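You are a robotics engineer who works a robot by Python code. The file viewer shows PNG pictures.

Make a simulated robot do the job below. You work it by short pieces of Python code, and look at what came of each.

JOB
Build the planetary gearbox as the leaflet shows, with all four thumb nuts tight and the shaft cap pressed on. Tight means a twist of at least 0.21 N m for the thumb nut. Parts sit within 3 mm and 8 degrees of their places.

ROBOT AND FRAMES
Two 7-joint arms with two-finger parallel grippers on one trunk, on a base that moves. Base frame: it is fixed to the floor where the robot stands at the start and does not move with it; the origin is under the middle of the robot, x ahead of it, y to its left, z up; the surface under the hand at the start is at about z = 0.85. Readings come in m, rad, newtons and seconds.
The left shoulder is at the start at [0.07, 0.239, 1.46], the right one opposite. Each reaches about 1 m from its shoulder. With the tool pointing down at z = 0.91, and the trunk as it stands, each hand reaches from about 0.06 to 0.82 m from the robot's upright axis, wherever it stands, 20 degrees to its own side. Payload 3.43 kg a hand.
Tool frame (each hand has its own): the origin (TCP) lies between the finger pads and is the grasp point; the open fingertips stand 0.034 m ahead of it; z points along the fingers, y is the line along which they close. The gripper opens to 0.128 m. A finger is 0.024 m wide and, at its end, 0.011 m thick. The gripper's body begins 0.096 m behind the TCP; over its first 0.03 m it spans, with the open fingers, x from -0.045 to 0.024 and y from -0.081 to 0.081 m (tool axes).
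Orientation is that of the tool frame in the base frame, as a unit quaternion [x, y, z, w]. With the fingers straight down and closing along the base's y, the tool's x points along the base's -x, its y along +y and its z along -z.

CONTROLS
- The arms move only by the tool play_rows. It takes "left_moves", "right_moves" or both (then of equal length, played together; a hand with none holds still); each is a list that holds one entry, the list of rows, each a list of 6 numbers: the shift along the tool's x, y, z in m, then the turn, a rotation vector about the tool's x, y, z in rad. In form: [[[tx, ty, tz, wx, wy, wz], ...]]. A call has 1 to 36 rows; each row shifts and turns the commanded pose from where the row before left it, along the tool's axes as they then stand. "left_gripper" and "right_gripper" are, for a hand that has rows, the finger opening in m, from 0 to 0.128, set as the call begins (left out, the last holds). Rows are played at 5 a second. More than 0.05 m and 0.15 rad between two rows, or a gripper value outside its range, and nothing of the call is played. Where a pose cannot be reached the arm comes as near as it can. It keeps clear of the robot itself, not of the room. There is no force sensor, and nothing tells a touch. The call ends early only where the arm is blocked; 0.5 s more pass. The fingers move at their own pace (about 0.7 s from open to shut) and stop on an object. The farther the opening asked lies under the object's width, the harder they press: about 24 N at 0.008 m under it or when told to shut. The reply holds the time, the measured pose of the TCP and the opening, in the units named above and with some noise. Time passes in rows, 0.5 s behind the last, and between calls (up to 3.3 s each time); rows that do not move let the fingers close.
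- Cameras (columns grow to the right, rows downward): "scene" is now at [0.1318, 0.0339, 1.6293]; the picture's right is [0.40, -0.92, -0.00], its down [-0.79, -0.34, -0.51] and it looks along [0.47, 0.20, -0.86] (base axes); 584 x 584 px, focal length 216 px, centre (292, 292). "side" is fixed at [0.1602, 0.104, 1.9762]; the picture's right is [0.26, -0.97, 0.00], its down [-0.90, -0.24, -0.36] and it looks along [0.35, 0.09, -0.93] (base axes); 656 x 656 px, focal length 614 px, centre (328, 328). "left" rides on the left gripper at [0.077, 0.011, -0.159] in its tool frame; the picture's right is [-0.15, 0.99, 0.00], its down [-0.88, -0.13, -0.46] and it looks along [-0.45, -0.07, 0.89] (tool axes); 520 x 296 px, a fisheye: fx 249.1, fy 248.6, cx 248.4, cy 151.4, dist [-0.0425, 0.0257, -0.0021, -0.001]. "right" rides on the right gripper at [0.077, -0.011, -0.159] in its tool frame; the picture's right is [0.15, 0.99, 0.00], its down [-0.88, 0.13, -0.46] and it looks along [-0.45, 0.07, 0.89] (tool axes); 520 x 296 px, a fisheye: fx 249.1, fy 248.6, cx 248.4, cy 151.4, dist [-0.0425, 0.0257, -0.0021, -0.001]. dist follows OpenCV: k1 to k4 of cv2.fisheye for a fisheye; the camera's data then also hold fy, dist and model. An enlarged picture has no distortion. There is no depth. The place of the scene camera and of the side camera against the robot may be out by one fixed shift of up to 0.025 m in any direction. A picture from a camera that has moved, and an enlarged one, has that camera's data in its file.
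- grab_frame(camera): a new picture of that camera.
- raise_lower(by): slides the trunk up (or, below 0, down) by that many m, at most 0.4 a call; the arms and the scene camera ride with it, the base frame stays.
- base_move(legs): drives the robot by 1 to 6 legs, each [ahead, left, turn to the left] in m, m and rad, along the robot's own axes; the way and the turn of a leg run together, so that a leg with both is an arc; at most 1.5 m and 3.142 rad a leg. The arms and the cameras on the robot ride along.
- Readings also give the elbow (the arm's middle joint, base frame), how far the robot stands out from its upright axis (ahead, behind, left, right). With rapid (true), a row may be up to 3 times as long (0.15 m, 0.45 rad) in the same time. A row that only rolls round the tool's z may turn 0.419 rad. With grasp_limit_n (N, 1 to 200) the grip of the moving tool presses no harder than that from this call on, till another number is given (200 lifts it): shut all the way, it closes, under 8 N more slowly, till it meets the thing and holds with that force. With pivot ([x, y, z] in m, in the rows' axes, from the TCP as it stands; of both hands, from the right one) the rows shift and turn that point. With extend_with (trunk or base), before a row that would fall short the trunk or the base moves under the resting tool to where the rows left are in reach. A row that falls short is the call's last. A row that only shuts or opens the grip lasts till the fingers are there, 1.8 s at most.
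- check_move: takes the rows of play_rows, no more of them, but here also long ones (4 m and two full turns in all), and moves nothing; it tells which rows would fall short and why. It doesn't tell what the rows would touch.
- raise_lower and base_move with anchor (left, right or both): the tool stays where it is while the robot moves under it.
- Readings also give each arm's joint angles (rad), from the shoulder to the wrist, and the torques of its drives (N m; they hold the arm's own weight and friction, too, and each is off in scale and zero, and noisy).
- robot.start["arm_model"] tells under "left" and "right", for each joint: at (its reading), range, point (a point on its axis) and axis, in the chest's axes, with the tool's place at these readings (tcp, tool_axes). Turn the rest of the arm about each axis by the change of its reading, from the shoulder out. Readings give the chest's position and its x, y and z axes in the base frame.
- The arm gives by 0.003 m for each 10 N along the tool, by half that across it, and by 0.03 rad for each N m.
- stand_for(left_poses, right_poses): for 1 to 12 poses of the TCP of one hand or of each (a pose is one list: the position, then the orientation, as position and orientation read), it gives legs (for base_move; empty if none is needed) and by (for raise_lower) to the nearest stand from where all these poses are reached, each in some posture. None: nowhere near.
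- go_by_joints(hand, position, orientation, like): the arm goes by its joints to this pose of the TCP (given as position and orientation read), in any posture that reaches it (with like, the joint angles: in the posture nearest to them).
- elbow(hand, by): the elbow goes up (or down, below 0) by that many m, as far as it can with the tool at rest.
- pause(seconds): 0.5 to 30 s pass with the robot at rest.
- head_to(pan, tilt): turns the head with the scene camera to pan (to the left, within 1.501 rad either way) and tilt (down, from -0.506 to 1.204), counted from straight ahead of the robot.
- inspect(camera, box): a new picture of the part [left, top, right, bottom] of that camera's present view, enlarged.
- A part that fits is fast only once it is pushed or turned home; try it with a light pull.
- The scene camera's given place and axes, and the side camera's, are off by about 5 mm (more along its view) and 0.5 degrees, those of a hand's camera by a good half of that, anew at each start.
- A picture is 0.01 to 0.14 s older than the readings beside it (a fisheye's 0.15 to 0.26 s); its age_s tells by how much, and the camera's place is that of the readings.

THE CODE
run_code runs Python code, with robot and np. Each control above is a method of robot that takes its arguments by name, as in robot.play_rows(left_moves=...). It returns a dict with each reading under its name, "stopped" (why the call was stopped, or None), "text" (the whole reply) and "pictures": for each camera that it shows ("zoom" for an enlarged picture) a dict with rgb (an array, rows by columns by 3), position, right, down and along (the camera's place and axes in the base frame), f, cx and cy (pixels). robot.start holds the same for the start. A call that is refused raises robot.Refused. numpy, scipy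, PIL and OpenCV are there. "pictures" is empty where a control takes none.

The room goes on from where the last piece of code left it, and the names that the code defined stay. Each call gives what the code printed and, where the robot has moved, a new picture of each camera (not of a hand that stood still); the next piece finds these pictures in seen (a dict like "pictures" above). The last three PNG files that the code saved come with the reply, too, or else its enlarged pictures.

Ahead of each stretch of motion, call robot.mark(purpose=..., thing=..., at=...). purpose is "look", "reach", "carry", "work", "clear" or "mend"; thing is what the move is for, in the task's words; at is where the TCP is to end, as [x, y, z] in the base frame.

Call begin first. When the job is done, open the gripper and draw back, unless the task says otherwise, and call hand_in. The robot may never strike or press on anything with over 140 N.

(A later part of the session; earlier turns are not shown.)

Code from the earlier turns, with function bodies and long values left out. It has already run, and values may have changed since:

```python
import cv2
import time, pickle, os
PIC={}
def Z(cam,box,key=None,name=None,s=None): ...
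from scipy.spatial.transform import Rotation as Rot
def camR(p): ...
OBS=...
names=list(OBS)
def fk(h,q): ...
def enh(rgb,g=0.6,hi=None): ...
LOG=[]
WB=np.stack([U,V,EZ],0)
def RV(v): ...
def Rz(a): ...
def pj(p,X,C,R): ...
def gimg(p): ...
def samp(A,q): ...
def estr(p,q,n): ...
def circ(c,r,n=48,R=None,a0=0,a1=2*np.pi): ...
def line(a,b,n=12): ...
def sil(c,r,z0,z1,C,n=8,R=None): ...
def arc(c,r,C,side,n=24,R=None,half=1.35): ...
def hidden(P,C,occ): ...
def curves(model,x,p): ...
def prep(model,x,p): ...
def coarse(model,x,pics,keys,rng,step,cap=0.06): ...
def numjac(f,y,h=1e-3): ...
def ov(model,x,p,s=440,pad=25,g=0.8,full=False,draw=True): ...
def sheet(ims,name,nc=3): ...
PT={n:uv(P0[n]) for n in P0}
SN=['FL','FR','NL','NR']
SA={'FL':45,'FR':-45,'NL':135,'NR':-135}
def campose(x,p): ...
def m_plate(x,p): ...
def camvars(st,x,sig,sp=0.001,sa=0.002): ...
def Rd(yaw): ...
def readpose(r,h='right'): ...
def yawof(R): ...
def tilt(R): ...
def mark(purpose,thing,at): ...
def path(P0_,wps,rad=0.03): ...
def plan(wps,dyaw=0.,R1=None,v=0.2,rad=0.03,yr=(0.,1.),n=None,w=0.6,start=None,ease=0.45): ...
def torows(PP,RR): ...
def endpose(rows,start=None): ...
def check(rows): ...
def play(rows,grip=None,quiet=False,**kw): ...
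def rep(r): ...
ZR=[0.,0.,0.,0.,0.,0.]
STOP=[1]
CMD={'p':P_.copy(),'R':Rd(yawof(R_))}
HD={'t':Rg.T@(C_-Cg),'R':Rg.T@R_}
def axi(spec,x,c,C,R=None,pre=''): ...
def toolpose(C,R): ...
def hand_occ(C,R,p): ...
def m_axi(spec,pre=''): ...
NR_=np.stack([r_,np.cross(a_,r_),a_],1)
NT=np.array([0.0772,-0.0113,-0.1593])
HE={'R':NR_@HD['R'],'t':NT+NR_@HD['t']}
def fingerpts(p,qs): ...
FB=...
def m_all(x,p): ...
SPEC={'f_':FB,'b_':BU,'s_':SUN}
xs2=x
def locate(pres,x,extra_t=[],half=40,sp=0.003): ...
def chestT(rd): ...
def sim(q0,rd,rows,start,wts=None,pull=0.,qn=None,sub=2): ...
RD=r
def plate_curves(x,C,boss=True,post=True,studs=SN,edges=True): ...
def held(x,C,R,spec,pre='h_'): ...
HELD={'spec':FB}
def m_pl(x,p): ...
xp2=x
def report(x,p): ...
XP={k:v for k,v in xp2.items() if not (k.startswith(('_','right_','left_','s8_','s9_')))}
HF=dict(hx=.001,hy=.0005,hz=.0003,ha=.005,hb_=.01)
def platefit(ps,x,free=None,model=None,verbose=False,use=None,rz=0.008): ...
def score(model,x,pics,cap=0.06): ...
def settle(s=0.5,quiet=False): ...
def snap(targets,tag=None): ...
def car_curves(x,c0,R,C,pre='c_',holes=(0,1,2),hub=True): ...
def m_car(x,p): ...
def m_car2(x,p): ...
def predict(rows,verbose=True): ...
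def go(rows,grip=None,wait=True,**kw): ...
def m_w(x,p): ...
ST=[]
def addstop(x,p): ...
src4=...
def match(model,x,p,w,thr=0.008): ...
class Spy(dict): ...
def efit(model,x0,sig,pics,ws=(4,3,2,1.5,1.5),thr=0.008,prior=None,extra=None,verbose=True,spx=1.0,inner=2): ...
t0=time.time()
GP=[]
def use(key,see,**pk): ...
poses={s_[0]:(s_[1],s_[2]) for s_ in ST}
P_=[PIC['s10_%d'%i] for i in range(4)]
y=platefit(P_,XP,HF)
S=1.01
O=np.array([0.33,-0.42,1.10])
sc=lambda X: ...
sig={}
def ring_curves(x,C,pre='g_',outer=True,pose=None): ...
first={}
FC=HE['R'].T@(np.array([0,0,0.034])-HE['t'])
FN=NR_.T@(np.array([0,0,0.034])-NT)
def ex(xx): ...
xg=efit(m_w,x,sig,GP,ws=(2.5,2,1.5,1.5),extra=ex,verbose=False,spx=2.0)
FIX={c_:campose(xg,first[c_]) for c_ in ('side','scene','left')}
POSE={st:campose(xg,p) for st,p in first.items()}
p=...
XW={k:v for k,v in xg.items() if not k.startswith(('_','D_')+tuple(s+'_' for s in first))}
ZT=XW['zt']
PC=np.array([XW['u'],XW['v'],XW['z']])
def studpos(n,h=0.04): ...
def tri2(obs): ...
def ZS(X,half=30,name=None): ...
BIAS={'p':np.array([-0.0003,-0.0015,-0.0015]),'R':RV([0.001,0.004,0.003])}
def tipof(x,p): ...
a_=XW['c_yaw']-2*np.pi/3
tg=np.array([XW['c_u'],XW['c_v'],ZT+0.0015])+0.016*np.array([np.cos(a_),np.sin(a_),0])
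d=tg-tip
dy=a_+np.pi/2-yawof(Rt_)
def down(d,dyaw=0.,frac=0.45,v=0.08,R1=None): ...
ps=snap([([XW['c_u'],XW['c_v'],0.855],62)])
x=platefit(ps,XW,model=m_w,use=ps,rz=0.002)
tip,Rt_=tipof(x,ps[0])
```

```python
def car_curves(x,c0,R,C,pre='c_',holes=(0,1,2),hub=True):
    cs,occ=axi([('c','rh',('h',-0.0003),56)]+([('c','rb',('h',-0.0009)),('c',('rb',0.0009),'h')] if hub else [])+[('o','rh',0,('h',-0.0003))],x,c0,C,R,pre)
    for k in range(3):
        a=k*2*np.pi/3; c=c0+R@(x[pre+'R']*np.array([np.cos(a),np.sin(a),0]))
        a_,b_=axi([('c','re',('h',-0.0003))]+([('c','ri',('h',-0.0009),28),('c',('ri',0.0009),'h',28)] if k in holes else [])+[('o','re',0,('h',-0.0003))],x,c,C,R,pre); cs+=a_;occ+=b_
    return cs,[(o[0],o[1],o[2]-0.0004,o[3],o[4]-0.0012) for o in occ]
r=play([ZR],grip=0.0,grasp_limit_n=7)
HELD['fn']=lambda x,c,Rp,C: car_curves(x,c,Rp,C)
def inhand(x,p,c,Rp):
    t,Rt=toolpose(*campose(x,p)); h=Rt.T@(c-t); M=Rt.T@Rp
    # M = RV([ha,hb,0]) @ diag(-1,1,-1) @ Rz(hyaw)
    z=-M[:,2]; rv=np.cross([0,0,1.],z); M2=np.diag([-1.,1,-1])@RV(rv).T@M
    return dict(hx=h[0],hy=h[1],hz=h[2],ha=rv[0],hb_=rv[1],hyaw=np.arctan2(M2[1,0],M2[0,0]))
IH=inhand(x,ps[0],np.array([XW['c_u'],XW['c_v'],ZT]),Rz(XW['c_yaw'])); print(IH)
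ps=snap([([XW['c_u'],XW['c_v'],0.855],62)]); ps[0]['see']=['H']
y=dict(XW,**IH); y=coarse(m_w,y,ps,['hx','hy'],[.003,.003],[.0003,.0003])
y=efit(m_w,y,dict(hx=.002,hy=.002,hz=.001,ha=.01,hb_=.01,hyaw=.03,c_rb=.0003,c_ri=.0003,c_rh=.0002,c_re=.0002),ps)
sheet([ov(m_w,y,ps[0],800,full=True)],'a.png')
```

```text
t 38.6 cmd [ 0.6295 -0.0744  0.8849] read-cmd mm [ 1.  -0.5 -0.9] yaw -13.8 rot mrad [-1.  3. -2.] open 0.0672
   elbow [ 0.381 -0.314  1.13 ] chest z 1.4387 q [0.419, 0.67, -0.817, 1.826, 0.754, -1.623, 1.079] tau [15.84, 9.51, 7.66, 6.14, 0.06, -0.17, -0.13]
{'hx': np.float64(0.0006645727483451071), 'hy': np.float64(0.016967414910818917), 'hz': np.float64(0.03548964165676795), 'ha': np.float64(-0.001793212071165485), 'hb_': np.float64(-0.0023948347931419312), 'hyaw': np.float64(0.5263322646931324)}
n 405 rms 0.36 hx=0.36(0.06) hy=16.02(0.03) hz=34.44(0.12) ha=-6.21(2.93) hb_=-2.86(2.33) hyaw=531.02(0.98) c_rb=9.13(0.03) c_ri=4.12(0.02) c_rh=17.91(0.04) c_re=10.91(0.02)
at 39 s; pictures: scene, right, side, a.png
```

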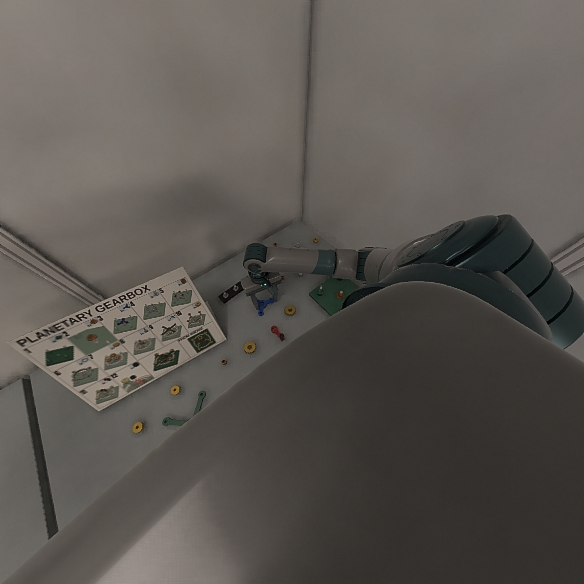

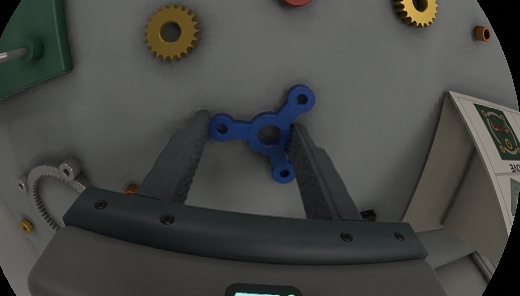

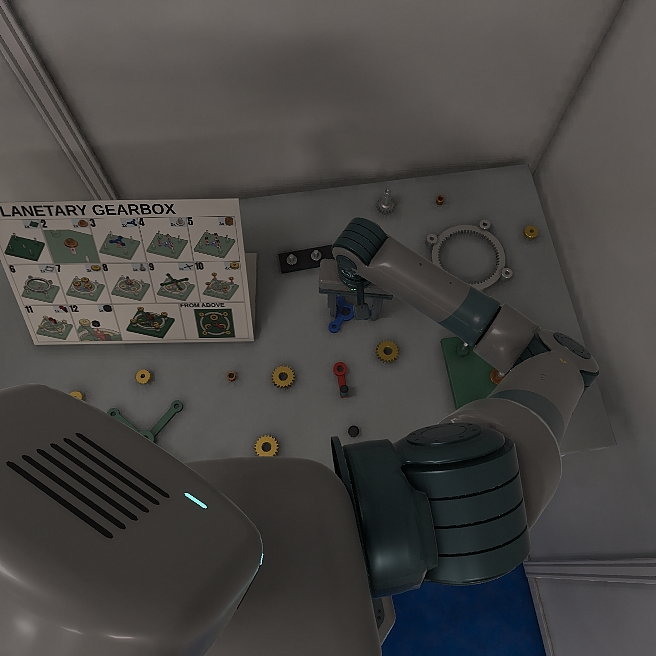

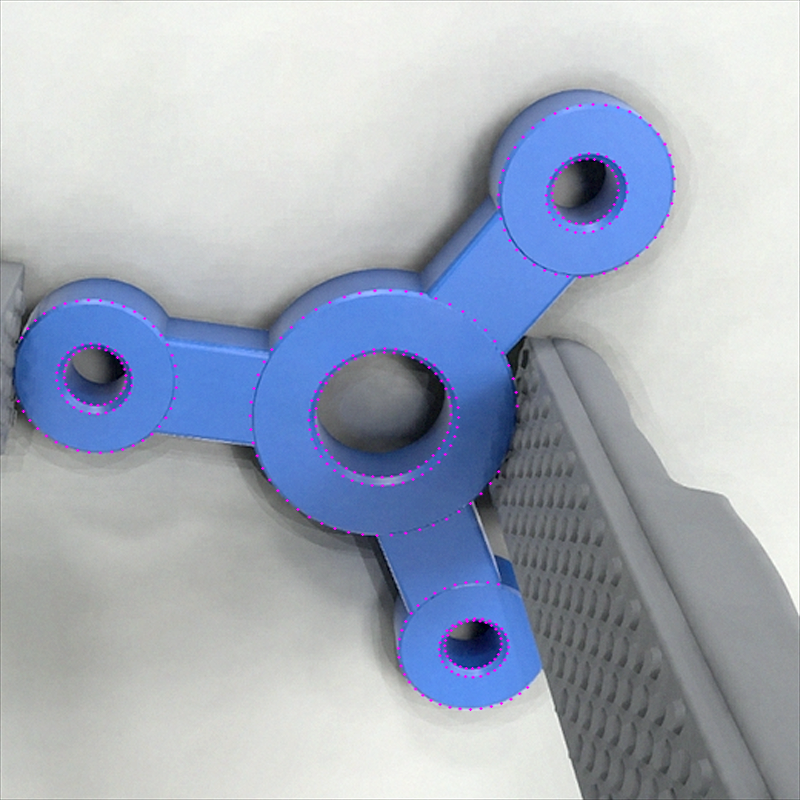

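```python
XW.update({k:y[k] for k in('c_rb','c_ri','c_rh','c_re')}); IH={k:y[k] for k in IH}; IH['hz']=0.0348
def wrap(a): return (a+np.pi)%(2*np.pi)-np.pi
def cmdfor(c,tyaw,IH):
    Rt=BIAS['R']@Rd(tyaw); return np.asarray(c)-Rt@[IH['hx'],IH['hy'],IH['hz']]-BIAS['p']
def carry(c,tyaw,IH,zc=0.932,v=0.22,grip=None,via=(),up=0.025,yr=(0.15,0.8),**kw):
    e=cmdfor(c,tyaw,IH); c0=CMD['p']; zt=max(zc+IH['hz']+0.006,e[2]+up)
    wp=[[c0[0],c0[1],zt]]+[[a[0],a[1],zt] for a in via]+[[e[0],e[1],zt],e]
    rad=[min(0.06,(zt-c0[2])*0.8)]+[0.06]*len(via)+[min(0.03,(zt-e[2])*0.7)]
    return go(plan(wp,dyaw=tyaw-yawof(CMD['R'])+2*np.pi*kw.pop('turns',0),v=v,rad=rad,yr=yr),grip,**kw)
mark('carry','carrier',PC+[-0.008,-0.014,0.038])
tyaw=XW['yaw']-IH['hyaw']
r=carry(PC+[0,0,0.032],tyaw,IH)
def platesnap(center,half,see,pk={},studs=SN,hs=0.03):
    ps=snap([(center,half)]+[(studpos(n,hs),42) for n in studs])
    for p in ps: p['see']=list(see); p['pk']=pk
    return ps
SPEC['F_']=FB
XW.update({'F_'+k[2:]:v for k,v in XW.items() if k.startswith('f_')}); XW.update(F_u=PC[0],F_v=PC[1],F_z=PC[2])
ps=platesnap(PC+[0,0,0.035],62,['P','F_','H'])
HF=dict(hx=.001,hy=.0005,hz=.0004,ha=.01,hb_=.01,hyaw=.02)
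def report(x,p,ref=None):
    C,R=campose(x,p); t,Rt=toolpose(C,R); c,Rp=held(x,C,R,None); ref=PC if ref is None else ref
    print(p['stop'],'tool yaw %.2f'%np.degrees(yawof(Rt)),'tilt',(tilt(Rt)*1e3).round(1),'| part - ref mm',((c-ref)*1e3).round(2),'part axis',(Rp[:2,2]*1e3).round(1),'part yaw %.2f'%np.degrees(np.arctan2(Rp[1,0],Rp[0,0])),'| tcp-cmd',((t-p['cmd'][0])*1e3).round(1))
    return c,Rp,t,Rt
x=platefit(ps,dict(XW,**IH),HF,model=m_w,rz=0.004); c,Rp,t_,Rt_=report(x,ps[0])
sheet([ov(m_w,x,p,520,pad=10) for p in ps],'a.png')
```

```text
rows 11 elbow min v -0.499 min z 1.131 end [ 0.238 -0.497  1.382] q [-0.34  1.49 -0.48  2.09  1.01 -0.94  1.29]
Traceback (most recent call last):
  File "code47", line 13, in <module>
    r=carry(PC+[0,0,0.032],tyaw,IH)
  File "code47", line 10, in carry
    return go(plan(wp,dyaw=tyaw-yawof(CMD['R'])+2*np.pi*kw.pop('turns',0),v=v,rad=rad,yr=yr),grip,**kw)
  File "code41", line 17, in go
    assert E[:,1].min()>-0.455, 'elbow too near the wall'
           ^^^^^^^^^^^^^^^^^^^
AssertionError: elbow too near the wall
at 39 s; pictures: none, as the robot has not moved
```

```python
e=cmdfor(PC+[0,0,0.032],tyaw,IH); c0=CMD['p']; zt=0.932+IH['hz']+0.006
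rows=plan([[c0[0],c0[1],zt],[e[0],e[1],zt],e],dyaw=tyaw-yawof(CMD['R']),v=0.22,rad=[0.06,0.03],yr=(0.15,0.8))
for i in range(1,len(rows)+1):
    q,E=sim(RD['right_joint angles'],RD,rows[:i],(CMD['p'],CMD['R'])); print(endpose(rows[:i])[0].round(3),E[-1].round(3),q.round(2))
```

```text
[ 0.63  -0.074  0.897] [ 0.385 -0.314  1.131] [ 0.43  0.68 -0.81  1.85  0.77 -1.65  1.09]
[ 0.629 -0.075  0.925] [ 0.39  -0.32   1.138] [ 0.45  0.69 -0.79  1.91  0.8  -1.71  1.11]
[ 0.619 -0.09   0.961] [ 0.387 -0.338  1.153] [ 0.45  0.74 -0.75  2.01  0.86 -1.77  1.16]
[ 0.593 -0.129  0.973] [ 0.356 -0.374  1.172] [ 0.38  0.85 -0.68  2.09  0.9  -1.74  1.2 ]
[ 0.565 -0.169  0.973] [ 0.32  -0.409  1.196] [ 0.28  0.96 -0.62  2.14  0.94 -1.67  1.23]
[ 0.537 -0.209  0.973] [ 0.285 -0.441  1.232] [ 0.15  1.09 -0.56  2.17  0.97 -1.56  1.25]
[ 0.51  -0.25   0.973] [ 0.256 -0.469  1.281] [ 0.01  1.23 -0.49  2.19  1.   -1.41  1.27]
[ 0.482 -0.29   0.973] [ 0.241 -0.49   1.347] [-0.17  1.4  -0.44  2.19  1.04 -1.2   1.32]
[ 0.459 -0.325  0.969] [ 0.249 -0.499  1.412] [-0.32  1.56 -0.46  2.16  1.06 -0.96  1.33]
[ 0.452 -0.335  0.945] [ 0.244 -0.498  1.397] [-0.34  1.53 -0.48  2.11  1.03 -0.93  1.31]
[ 0.452 -0.335  0.934] [ 0.238 -0.497  1.382] [-0.33  1.49 -0.48  2.09  1.01 -0.94  1.29]
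at 39 s; pictures: none, as the robot has not moved
```

```python
rows=plan([[c0[0],c0[1],zt],[0.565,-0.17,zt]],dyaw=0.5*(tyaw-yawof(CMD['R'])),v=0.18,rad=[0.06],yr=(0.3,1.0))
r=go(rows,wait=False)
r=robot.base_move(legs=[[-0.017,0.04,0.216]],anchor='right'); RD=r; STOP[0]+=1; LOG.append({k:v for k,v in r.items() if k!='pictures'}); rep(r); print(r['stopped'],r['robot x, y, heading'])
cp,cR=chestT(RD); print('shoulder',cp+cR@[0.0644,-0.2406,0])
```

```text
rows 6 elbow min v -0.409 min z 1.131 end [ 0.32  -0.409  1.196] q [ 0.27  0.97 -0.62  2.14  0.94 -1.67  1.24]
t 40.5 cmd [ 0.565  -0.17    0.9728] read-cmd mm [ 1.3 -2.5 -0.2] yaw -22.0 rot mrad [-1.  7.  0.] open 0.0672
   elbow [ 0.317 -0.406  1.196] chest z 1.4398 q [0.274, 0.958, -0.609, 2.131, 0.937, -1.672, 1.229] tau [12.41, 15.34, 8.36, 5.21, 0.06, -0.13, -0.15]
t 43.0 cmd [ 0.565  -0.17    0.9728] read-cmd mm [ 2.9 -1.9 -1. ] yaw -22.0 rot mrad [0. 6. 0.] open 0.0672
   elbow [ 0.358 -0.41   1.333] chest z 1.4388 q [-0.127, 1.361, -0.428, 2.135, 1.075, -1.237, 1.326] tau [7.12, 22.38, 8.74, 3.75, 0.04, -0.03, -0.13]
None [0.0183, 0.2268, 0.666]
shoulder [ 0.2331 -0.0144  1.4384]
at 43 s; pictures: scene, right, left, side
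```

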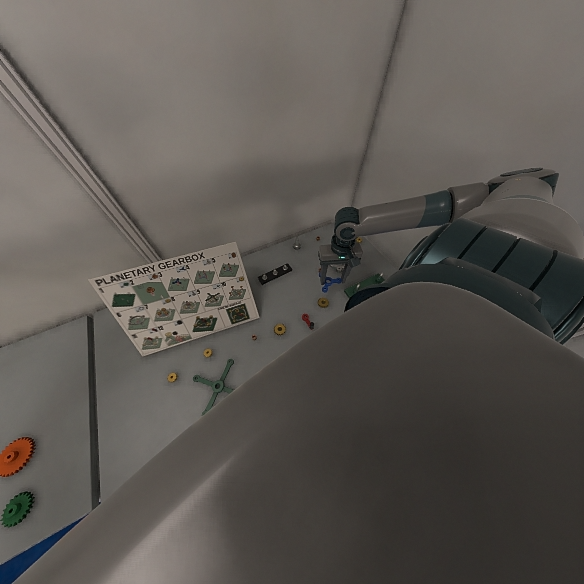

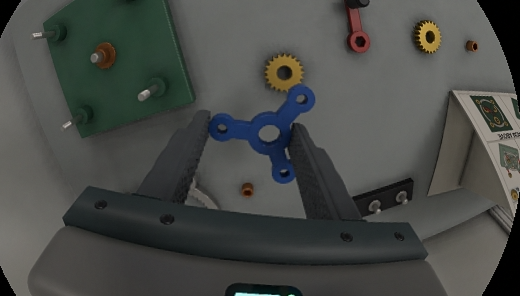

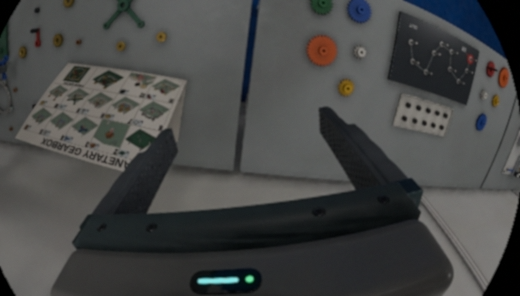

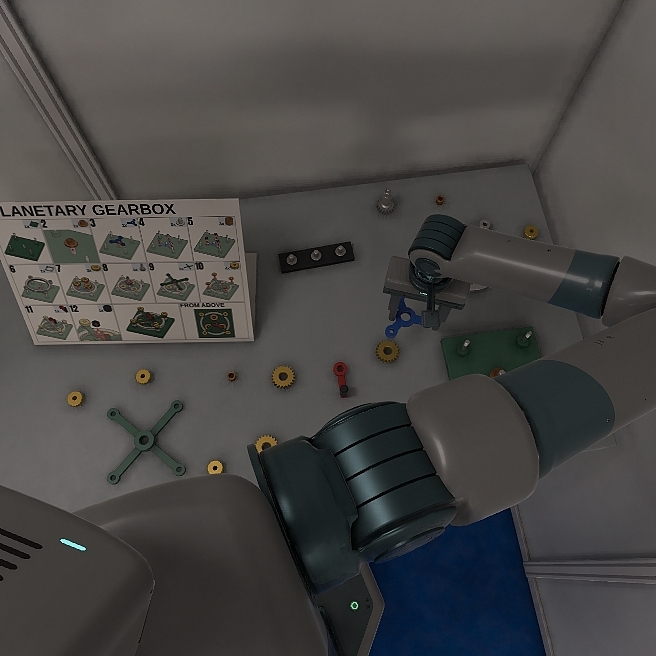

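```python
BIAS['p']=np.array([0.0015,-0.002,-0.001])
e=cmdfor(PC+[0,0,0.034],tyaw,IH)
rows=plan([[e[0],e[1],zt],e],dyaw=tyaw-yawof(CMD['R']),v=0.16,rad=[0.022],yr=(0,0.75))
for i in range(1,len(rows)+1):
    q,E=sim(RD['right_joint angles'],RD,rows[:i],(CMD['p'],CMD['R'])); print(endpose(rows[:i])[0].round(3),E[-1].round(3),q.round(2))
_=check(rows)
```

```text
[ 0.56  -0.177  0.973] [ 0.355 -0.416  1.346] [-0.16  1.39 -0.42  2.14  1.08 -1.19  1.34]
[ 0.548 -0.194  0.973] [ 0.358 -0.421  1.381] [-0.25  1.48 -0.42  2.14  1.09 -1.08  1.37]
[ 0.53  -0.22   0.973] [ 0.372 -0.421  1.436] [-0.35  1.63 -0.47  2.15  1.09 -0.87  1.45]
[ 0.509 -0.249  0.973] [ 0.388 -0.413  1.482] [-0.39  1.75 -0.6   2.14  1.06 -0.67  1.53]
[ 0.489 -0.279  0.973] [ 0.394 -0.406  1.51 ] [-0.38  1.83 -0.74  2.13  1.01 -0.51  1.59]
[ 0.468 -0.309  0.973] [ 0.394 -0.403  1.527] [-0.36  1.87 -0.87  2.1   0.95 -0.39  1.64]
[ 0.452 -0.332  0.964] [ 0.39  -0.405  1.526] [-0.35  1.87 -0.95  2.06  0.9  -0.32  1.65]
[ 0.45  -0.334  0.944] [ 0.386 -0.411  1.504] [-0.36  1.81 -0.94  2.02  0.9  -0.33  1.64]
[ 0.45  -0.334  0.935] [ 0.383 -0.413  1.494] [-0.37  1.79 -0.92  2.    0.9  -0.34  1.63]
every row is in reach
at 43 s; pictures: scene, side
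```

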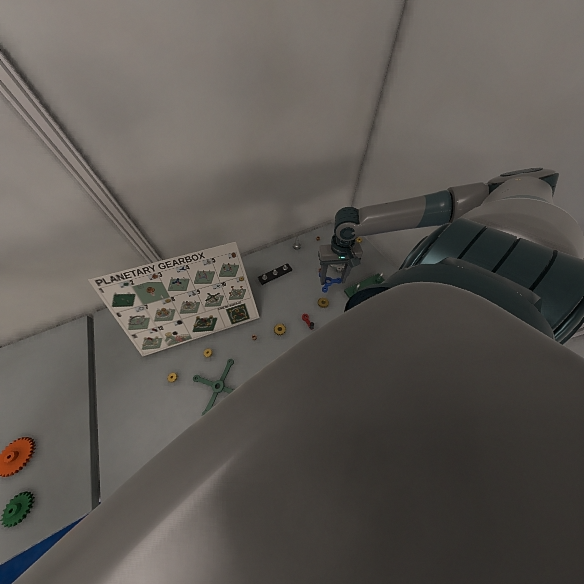

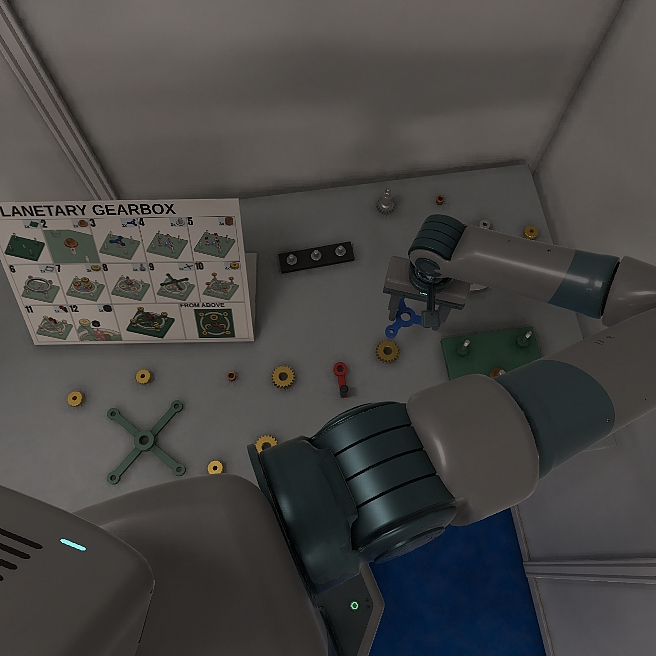

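```python
def swivel(q,dz):
    q=np.array(q,float); p0,R0,pts,_=fk('right',q); z1=pts[3][2]+dz
    for i in range(200):
        p,Rc,pts,axs=fk('right',q); e_=np.r_[p0-p,0.3*Rot.from_matrix(R0@Rc.T).as_rotvec(),np.clip(z1-pts[3][2],-0.01,0.01)]
        J=np.vstack([np.cross(axs,p-pts).T,0.3*axs.T,np.r_[np.cross(axs[:3],pts[3]-pts[:3])[:,2],0,0,0,0]]); q+=np.linalg.lstsq(J,e_,rcond=1e-4)[0]
        if np.abs(e_).max()<1e-4: break
    return q
for by in (-0.1,-0.15,-0.18,-0.21):
    q0=swivel(RD['right_joint angles'],by); q,E=sim(q0,RD,rows,(CMD['p'],CMD['R'])); print(by,q0.round(2),E[-1].round(3),q.round(2))
r=robot.elbow(hand='right',by=-0.19); STOP[0]+=1; RD=r; LOG.append({k:v for k,v in r.items() if k!='pictures'}); rep(r)
r=go(rows)
def platesnap(center,half,see,pk={},studs=SN,hs=0.03):
    ps=snap([(center,half)]+[(studpos(n,hs),42) for n in studs])
    for p in ps: p['see']=list(see); p['pk']=pk
    return ps
SPEC['F_']=FB
XW.update({'F_'+k[2:]:v for k,v in XW.items() if k.startswith('f_')}); XW.update(F_u=PC[0],F_v=PC[1],F_z=PC[2])
ps=platesnap(PC+[0,0,0.035],62,['P','F_','H'])
HF=dict(hx=.001,hy=.0005,hz=.0004,ha=.01,hb_=.01,hyaw=.02)
def report(x,p,ref=None):
    C,R=campose(x,p); t,Rt=toolpose(C,R); c,Rp=held(x,C,R,None); ref=PC if ref is None else ref
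    print(p['stop'],'tool yaw %.2f'%np.degrees(yawof(Rt)),'tilt',(tilt(Rt)*1e3).round(1),'| part - ref mm',((c-ref)*1e3).round(2),'part axis',(Rp[:2,2]*1e3).round(1),'part yaw %.2f'%np.degrees(np.arctan2(Rp[1,0],Rp[0,0])),'| tcp-cmd',((t-p['cmd'][0])*1e3).round(1))
    return c,Rp,t,Rt
x=platefit(ps,dict(XW,**IH),HF,model=m_w,rz=0.004); c,Rp,t_,Rt_=report(x,ps[0])
sheet([ov(m_w,x,p,520,pad=10) for p in ps],'a.png')
```

```text
-0.1 [-0.31  1.07 -0.01  2.13  0.99 -1.55  1.14] [ 0.131 -0.397  1.273] [-0.98  0.89  0.6   2.    1.02 -1.31  0.79]
-0.15 [-0.3   0.92  0.11  2.13  0.92 -1.7   1.03] [ 0.116 -0.369  1.226] [-0.86  0.77  0.63  2.    0.96 -1.46  0.69]
-0.18 [-0.28  0.82  0.17  2.13  0.87 -1.8   0.95] [ 0.111 -0.348  1.197] [-0.78  0.7   0.67  2.    0.92 -1.55  0.63]
-0.21 [-0.25  0.72  0.24  2.13  0.8  -1.89  0.86] [ 0.11  -0.323  1.167] [-0.7   0.62  0.71  2.    0.87 -1.65  0.55]
t 45.0 cmd [ 0.565  -0.17    0.9728] read-cmd mm [ 2.5 -1.7 -0.7] yaw -22.0 rot mrad [0. 6. 0.] open 0.0672
   elbow [ 0.266 -0.325  1.147] chest z 1.4402 q [-0.271, 0.798, 0.188, 2.133, 0.852, -1.82, 0.929] tau [5.27, 17.48, 8.24, 5.97, -0.05, -0.11, -0.13]
rows 9 elbow min v -0.352 min z 1.150 end [ 0.11  -0.342  1.192] q [-0.76  0.68  0.67  2.    0.91 -1.57  0.61]
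t 48.6 cmd [ 0.4499 -0.3343  0.935 ] read-cmd mm [ 0.6 -2.6 -0.2] yaw -30.2 rot mrad [3. 5. 1.] open 0.0672
   elbow [ 0.111 -0.345  1.197] chest z 1.4404 q [-0.78, 0.698, 0.665, 2.005, 0.918, -1.555, 0.627] tau [-3.9, 14.51, 8.68, 5.34, 0.03, -0.1, -0.11]
fit n 963 rms 0.41 scores [0.907, 0.907, 0.907] cam [-0.2, -1.1, 0.1, 0.9, 2.3, -0.4] hx=0.30 hy=16.02 hz=34.57 ha=-6.54 hb_=-3.59 hyaw=531.43
s24 tool yaw -30.06 tilt [1.9 6.3] | part - ref mm [-0.55 -0.96 34.17] part axis [-0.1 -5.7] part yaw 0.39 | tcp-cmd [ 1.  -3.  -1.1]
at 49 s; pictures: scene, right, side, a.png
```

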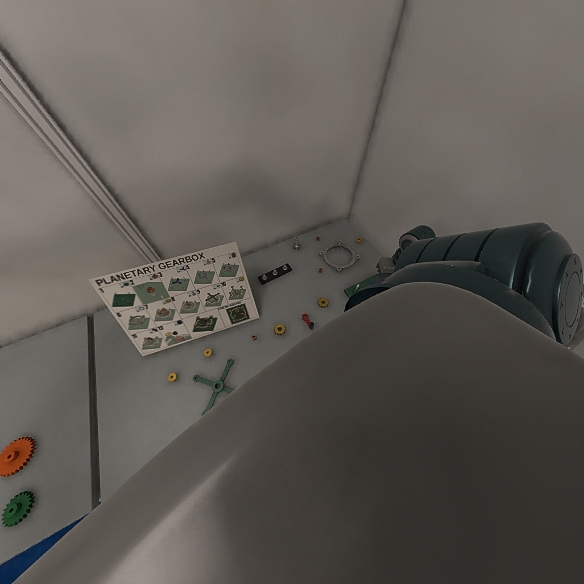

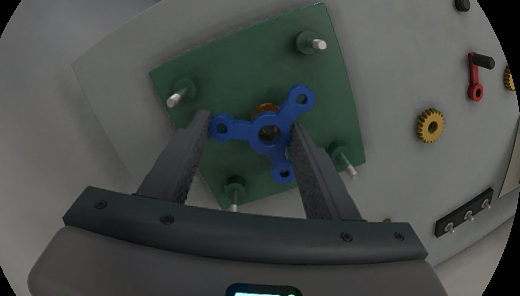

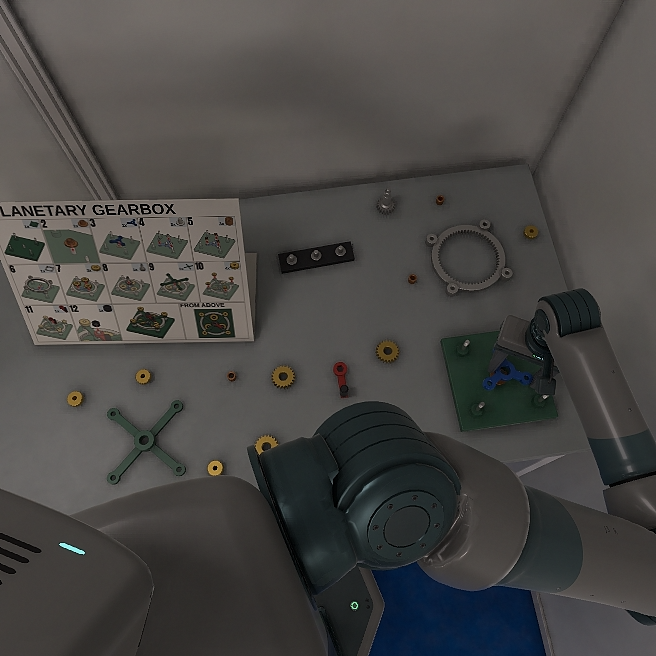

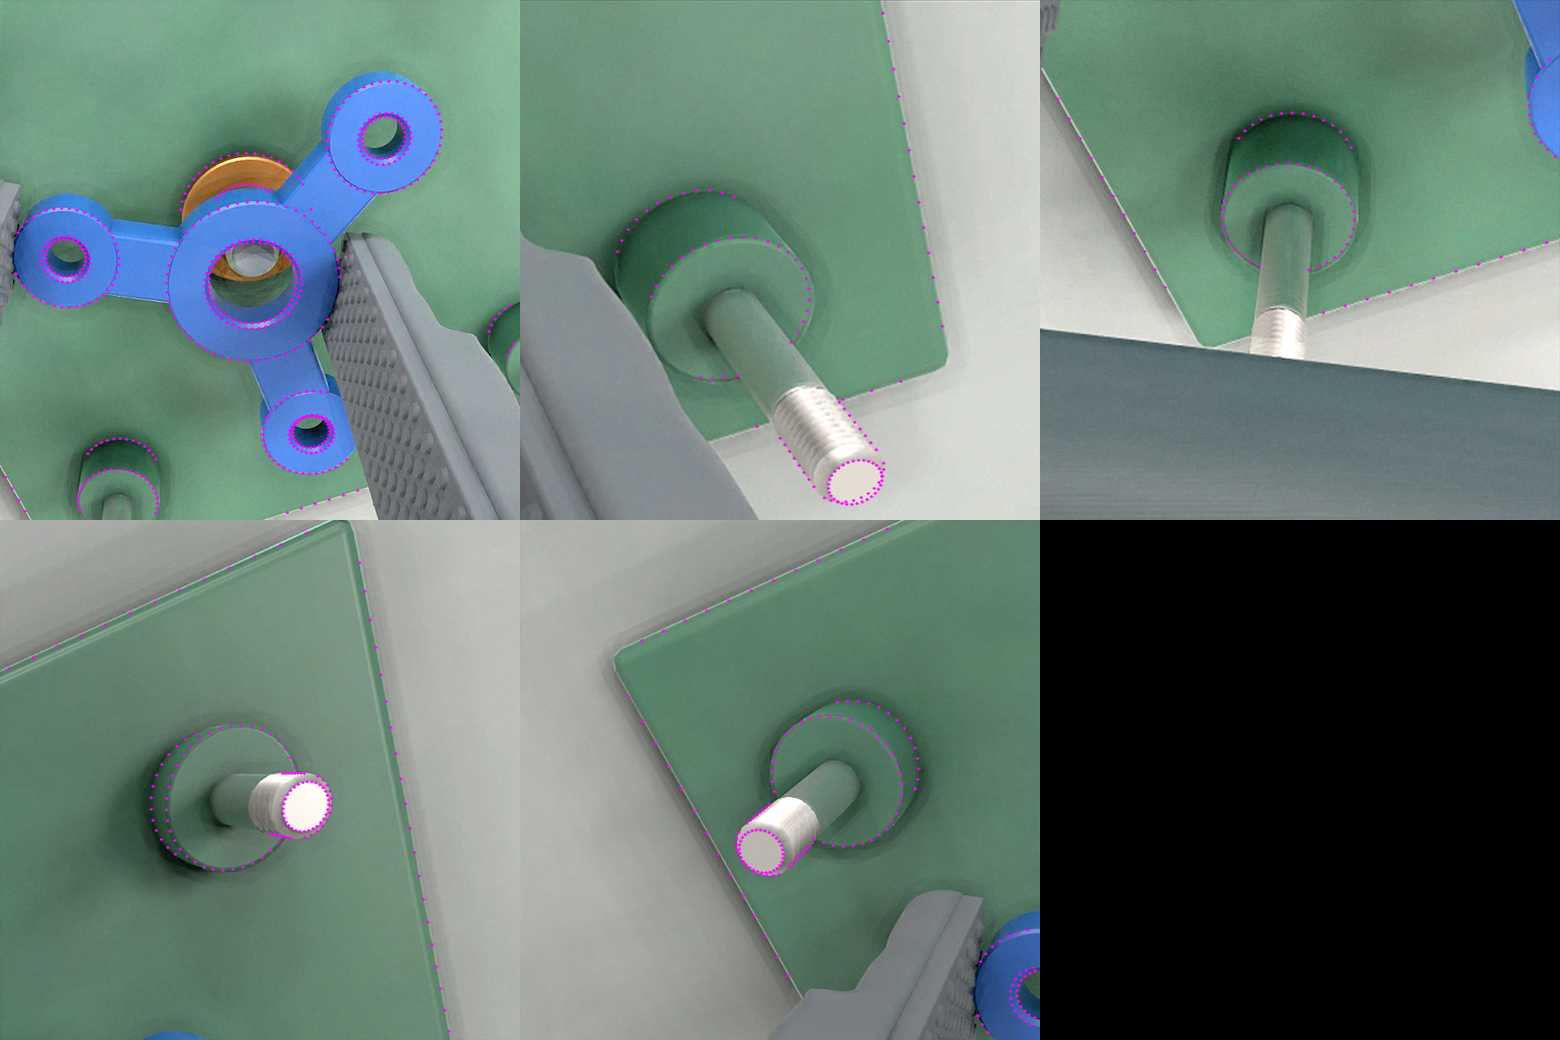

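```python
BIAS['p']=t_-CMD['p']; BIAS['R']=Rt_@CMD['R'].T
def insert(d,gap,dyaw=0.,v=0.04,R1=None,pre=3):
    """lateral correction within the free gap, then straight down"""
    c0=CMD['p']; rows=plan([c0+[d[0],d[1],-gap*0.5],c0+[d[0],d[1],-gap]],dyaw=dyaw,R1=R1,n=pre,rad=gap*0.3,yr=(0,0.7),ease=0)
    L=abs(d[2])-gap
    return rows+plan([c0+d],n=max(3,int(np.ceil(L/v*5))),start=endpose(rows),ease=0.25)
d=PC+[0,0,0.0025]-c
r=go(insert(d,0.016))
ps=platesnap(PC+[0,0,0.008],62,['P','F_','H'])
x=platefit(ps,dict(XW,**IH),dict(HF,hz=.002),model=m_w,rz=0.004); c,Rp,t_,Rt_=report(x,ps[0])
sheet([ov(m_w,x,ps[0],700,full=True),ov(m_w,x,ps[0],700,full=True,draw=False)],'a.png')
```

```text
rows 6 elbow min v -0.345 min z 1.186 end [ 0.113 -0.338  1.186] q [-0.75  0.68  0.6   1.94  0.87 -1.5   0.6 ]
t 50.8 cmd [ 0.4505 -0.3333  0.9034] read-cmd mm [-0.6 -2.4  1.1] yaw -30.2 rot mrad [0. 4. 1.] open 0.0673
   elbow [ 0.116 -0.337  1.188] chest z 1.4403 q [-0.749, 0.681, 0.602, 1.946, 0.874, -1.504, 0.606] tau [-3.43, 14.07, 6.53, 5.12, 0.3, 0.12, -0.09]
fit n 915 rms 0.46 scores [0.881, 0.881, 0.674] cam [0.3, 0.5, 2.2, -2.3, 1.9, -0.1] hx=0.38 hy=16.03 hz=34.37 ha=-8.86 hb_=-3.66 hyaw=532.67
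s26 tool yaw -30.07 tilt [-0.4  8.2] | part - ref mm [-0.14  0.14  4.77] part axis [ 0.6 -5.4] part yaw 0.45 | tcp-cmd [ 1.  -2.8  1.1]
at 51 s; pictures: scene, right, side, a.png
```

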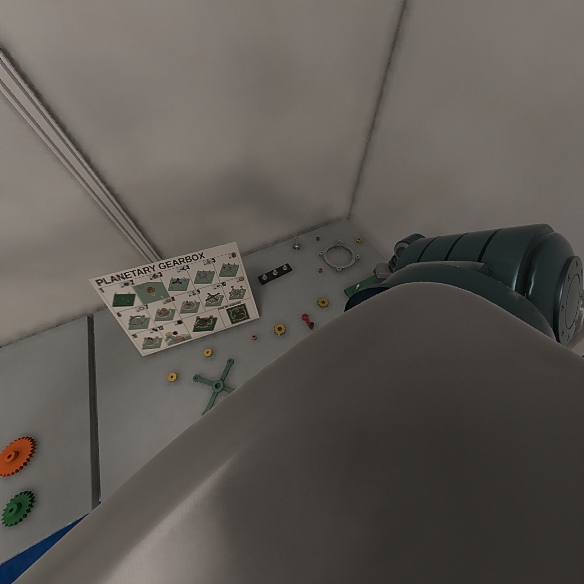

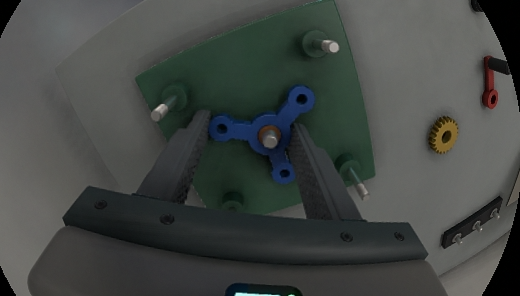

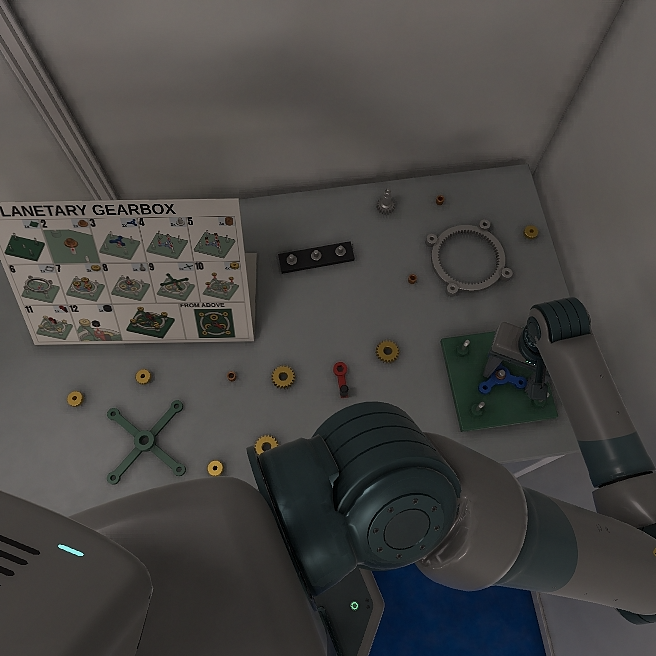

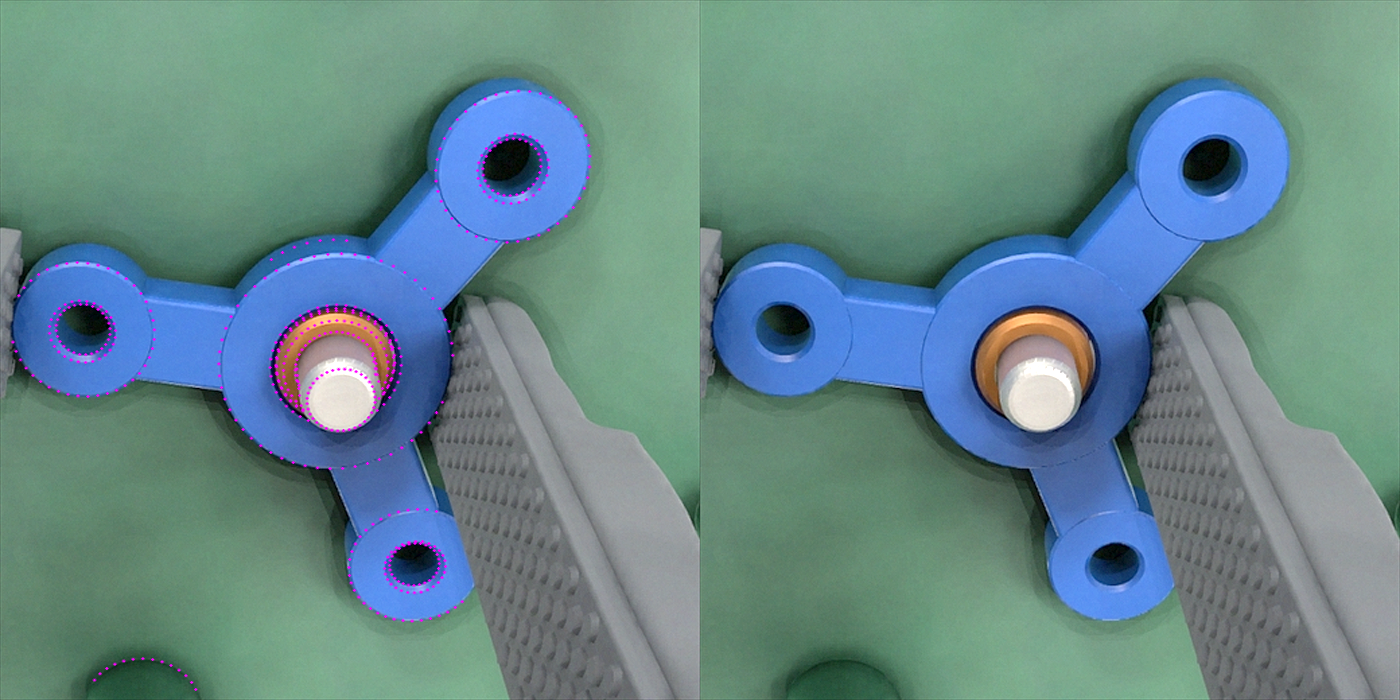

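```python
pz=snap([(PC+[0,0,0.014],36)],'z')[0]; pz['see']=['P','F_','H']; pz['pk']={}
sd=ZS(PC+[0,0,0.01],40); sd['see']=['P','F_','c_']; sd['pk']={}
y=dict(x); y.update(c_u=c[0],c_v=c[1],c_z=c[2],c_yaw=np.arctan2(Rp[1,0],Rp[0,0]))
sheet([ov(m_w,y,sd,750,full=True),ov(m_w,y,pz,750,full=True)],'a.png')
def cropX(p,x,X,h,s=700):
    C,R=campose(x,p); q=pj(p,np.asarray(X,float),C,R); M=np.array([[s/(2*h),0,-(q[0]-h-0.5)*s/(2*h)-0.5],[0,s/(2*h),-(q[1]-h-0.5)*s/(2*h)-0.5]])
    return enh(cv2.warpAffine(p['rgb'],M,(s,s),flags=cv2.INTER_CUBIC),0.8)
sheet([cropX(sd,y,PC+[0,0,.012],75),cropX(PIC['s16_0b'],y,PC+[0,0,.012],60)],'b.png')
```

```text
at 51 s; pictures: a.png, b.png
```

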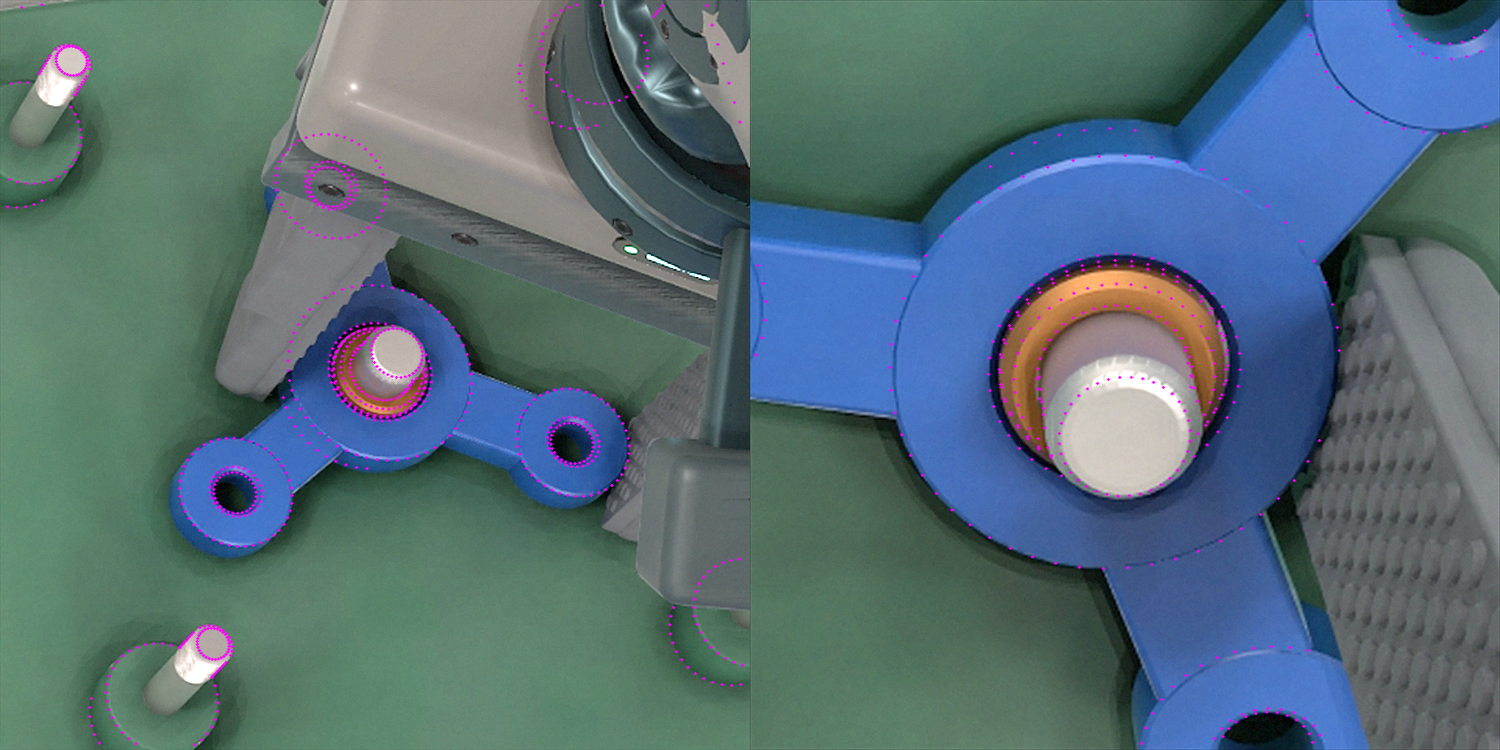

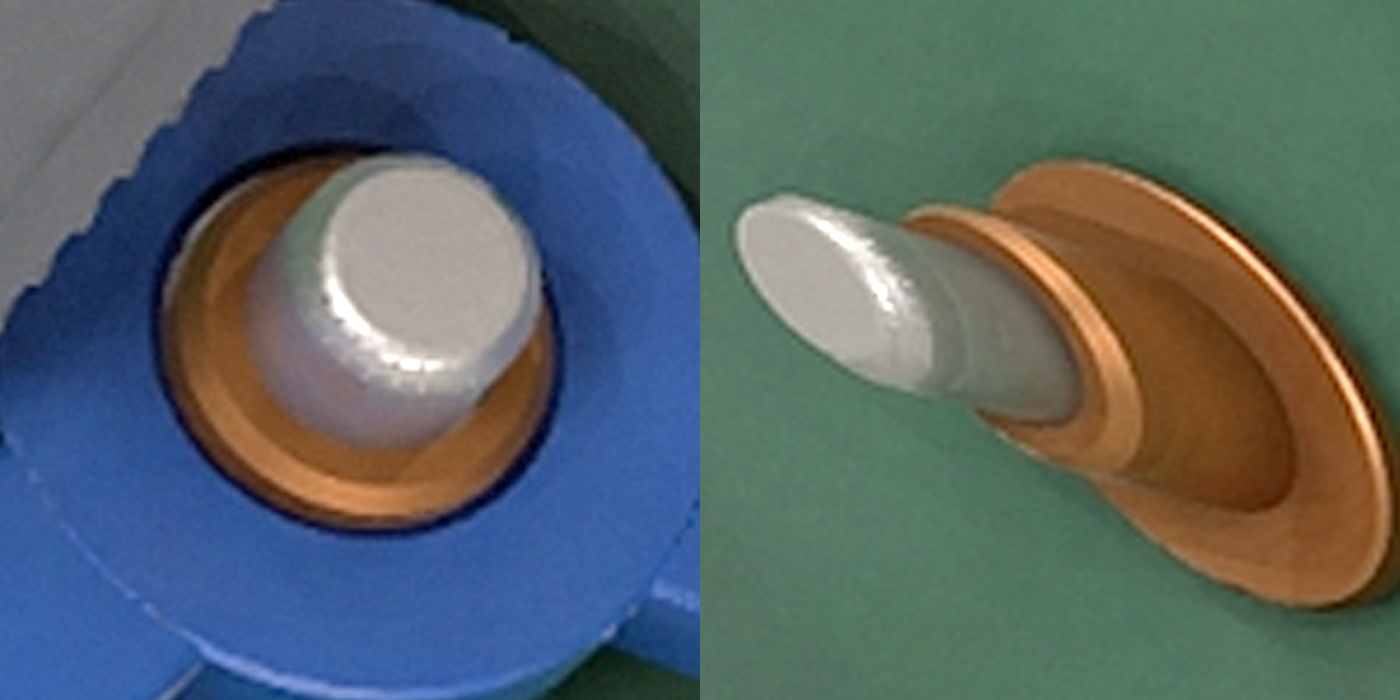

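```python
def fn2(x,c,Rp,C):
    cs,occ=car_curves(x,c,Rp,C)
    cs.append(arc(c+Rp[:,2]*x['c_b1'],0.018,C,'near',20,Rp,0.6))
    for k in range(3):
        a=k*2*np.pi/3; cs.append(arc(c+Rp@[0.039*np.cos(a),0.039*np.sin(a),x['c_b2']],0.011,C,'near',14,Rp,0.8))
    return cs,[o for o in occ if o[2]>0.03]
HELD['fn']=fn2
y=dict(x,c_b1=-0.001,c_b2=-0.001); pz['see']=['H']; ps[0]['see']=['H']
y=efit(m_w,y,dict(c_b1=.003,c_b2=.003),[pz,ps[0]],ws=(4,3,2))
a=ov(m_w,y,ps[0],700,full=True)
HELD['fn']=lambda x,c,Rp,C: car_curves(x,c,Rp,C)
q_=[PIC['s16_0b'],PIC['s16_1b']]
q_[1]['Ct'],q_[1]['Rt'],q_[1]['stop']=q_[0]['Ct'],q_[0]['Rt'],'fixed'
for p in q_: p['see']=['F_']
y2=efit(m_w,XW,dict(F_z=.002,F_hf=.001,F_h=.001,F_hc=.001,F_u=.0002,F_v=.0002),q_,ws=(4,3,2)); print((y2['F_z']-PC[2])*1e3)
sheet([a,ov(m_w,y2,q_[0],700,pad=10)],'a.png')
```

```text
n 666 rms 0.45 c_b1=-0.31(0.09) c_b2=-0.25(0.13)
n 362 rms 0.42 F_z=865.25(0.21) F_hf=3.30(0.14) F_h=15.13(0.14) F_hc=13.92(0.14) F_u=459.17(0.08) F_v=-322.26(0.18)
0.022025446267170956
at 51 s; pictures: a.png
```

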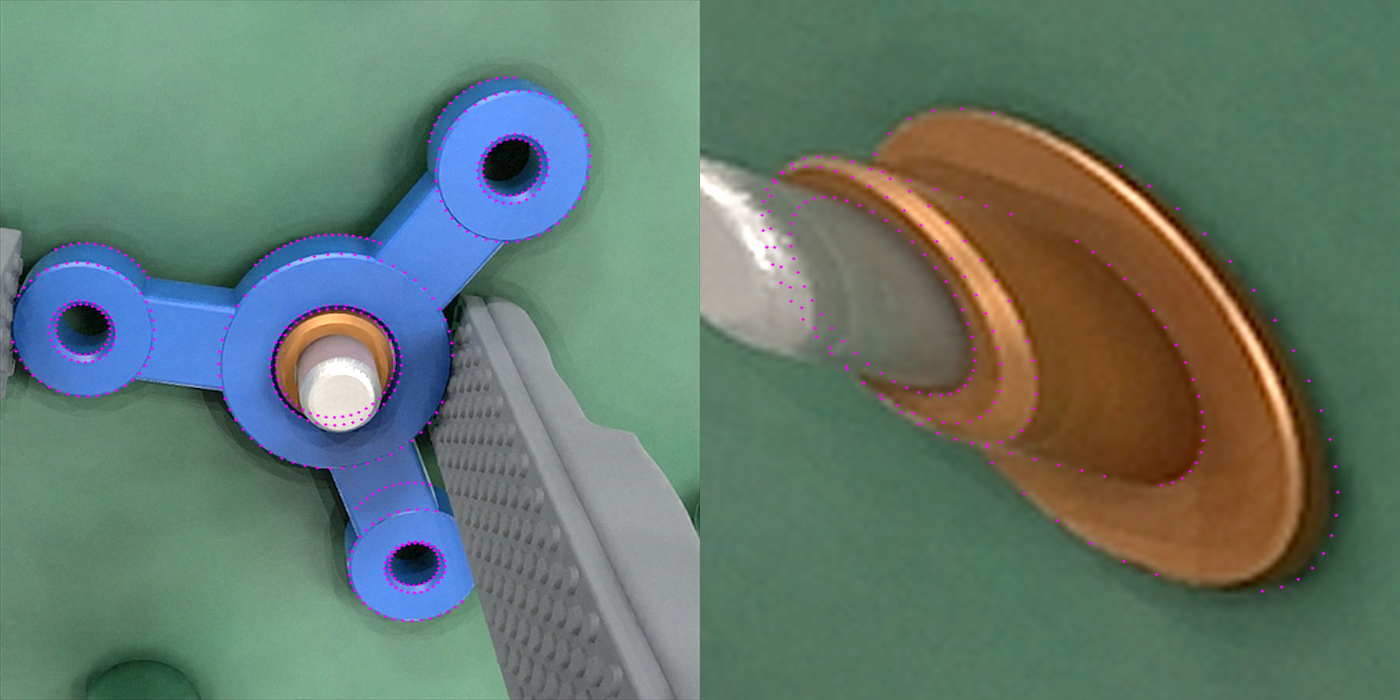

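```python
XW.update({k:y2[k] for k in('F_hf','F_h','F_hc')})
XW.update(c_u=PC[0],c_v=PC[1],c_z=c[2]-0.0002,c_yaw=np.arctan2(Rp[1,0],Rp[0,0]))
ZT=0.8477; XW['zt']=ZT
# pin: origin at the underside of its flange
PIN=[('c','rt','h',32),('c','r','hc',32),('s','r',('hf',0.001),('hc',-0.001)),('n','r','hf'),('c','rf','hf'),('o','r',0,'hc'),('o','rf',0,'hf')]
def pinfn(i): return lambda x,C: axi(PIN,x,[x['p%d_u'%i],x['p%d_v'%i],x['p%d_z'%i]],C,None,'p_')
y=dict(XW,p_rt=0.004,p_r=0.005,p_h=0.0165,p_hc=0.0153,p_hf=0.002,p_rf=0.01); sig=dict(p_rt=.0005,p_r=.0002,p_h=.002,p_hc=.002,p_rf=.0005)
for i in (1,2,3):
    SPEC['p%d_'%i]=pinfn(i); y.update({'p%d_u'%i:PT['pin%d'%i][0],'p%d_v'%i:PT['pin%d'%i][1],'p%d_z'%i:0.8605}); sig.update({'p%d_'%i+a:0.002 for a in 'uvz'})
pics=[PIC['r1_pins'],PIC['side0_pin2'],PIC['scene0_pin2']]
for p in pics: p['see']=['p1_','p2_','p3_']
y=efit(m_w,y,sig,pics,ws=(4,3,2,1.5),extra=lambda x:[(x['p1_z']-x['p2_z'])/1e-4,(x['p3_z']-x['p2_z'])/1e-4])
def ovX(model,x,p,X,h,s=500,draw=True):
    C,R=campose(x,p); q=pj(p,np.asarray(X,float),C,R); k=s/(2*h); x0,y0=q-h; M=np.array([[k,0,(0.5-x0)*k-0.5],[0,k,(0.5-y0)*k-0.5]])
    im=enh(cv2.warpAffine(p['rgb'],M,(s,s),flags=cv2.INTER_CUBIC),0.8).copy(); c=prep(model,x,p) if draw else None
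    if c is not None:
        for q in c[0][c[2]]: cv2.circle(im,(int(((q[0]-x0)*k-0.5)*16),int(((q[1]-y0)*k-0.5)*16)),16,(255,0,255),-1,cv2.LINE_AA,4)
    return im
sheet([ovX(m_w,y,p,PT['pin2']-[0,0,.008],h) for p,h in zip(pics,(50,50,28))],'a.png')
```

```text
n 1158 rms 0.37 p_rt=3.94(0.03) p_r=4.96(0.02) p_h=17.89(0.10) p_hc=16.03(0.09) p_rf=10.55(0.02) p1_u=762.63(0.10) p1_v=-70.36(0.04) p1_z=860.46(0.19) p2_u=759.82(0.10) p2_v=-20.34(0.03) p2_z=860.46(0.18) p3_u=757.00(0.09) p3_v=29.64(0.04) p3_z=860.47(0.17)
at 51 s; pictures: a.png
```

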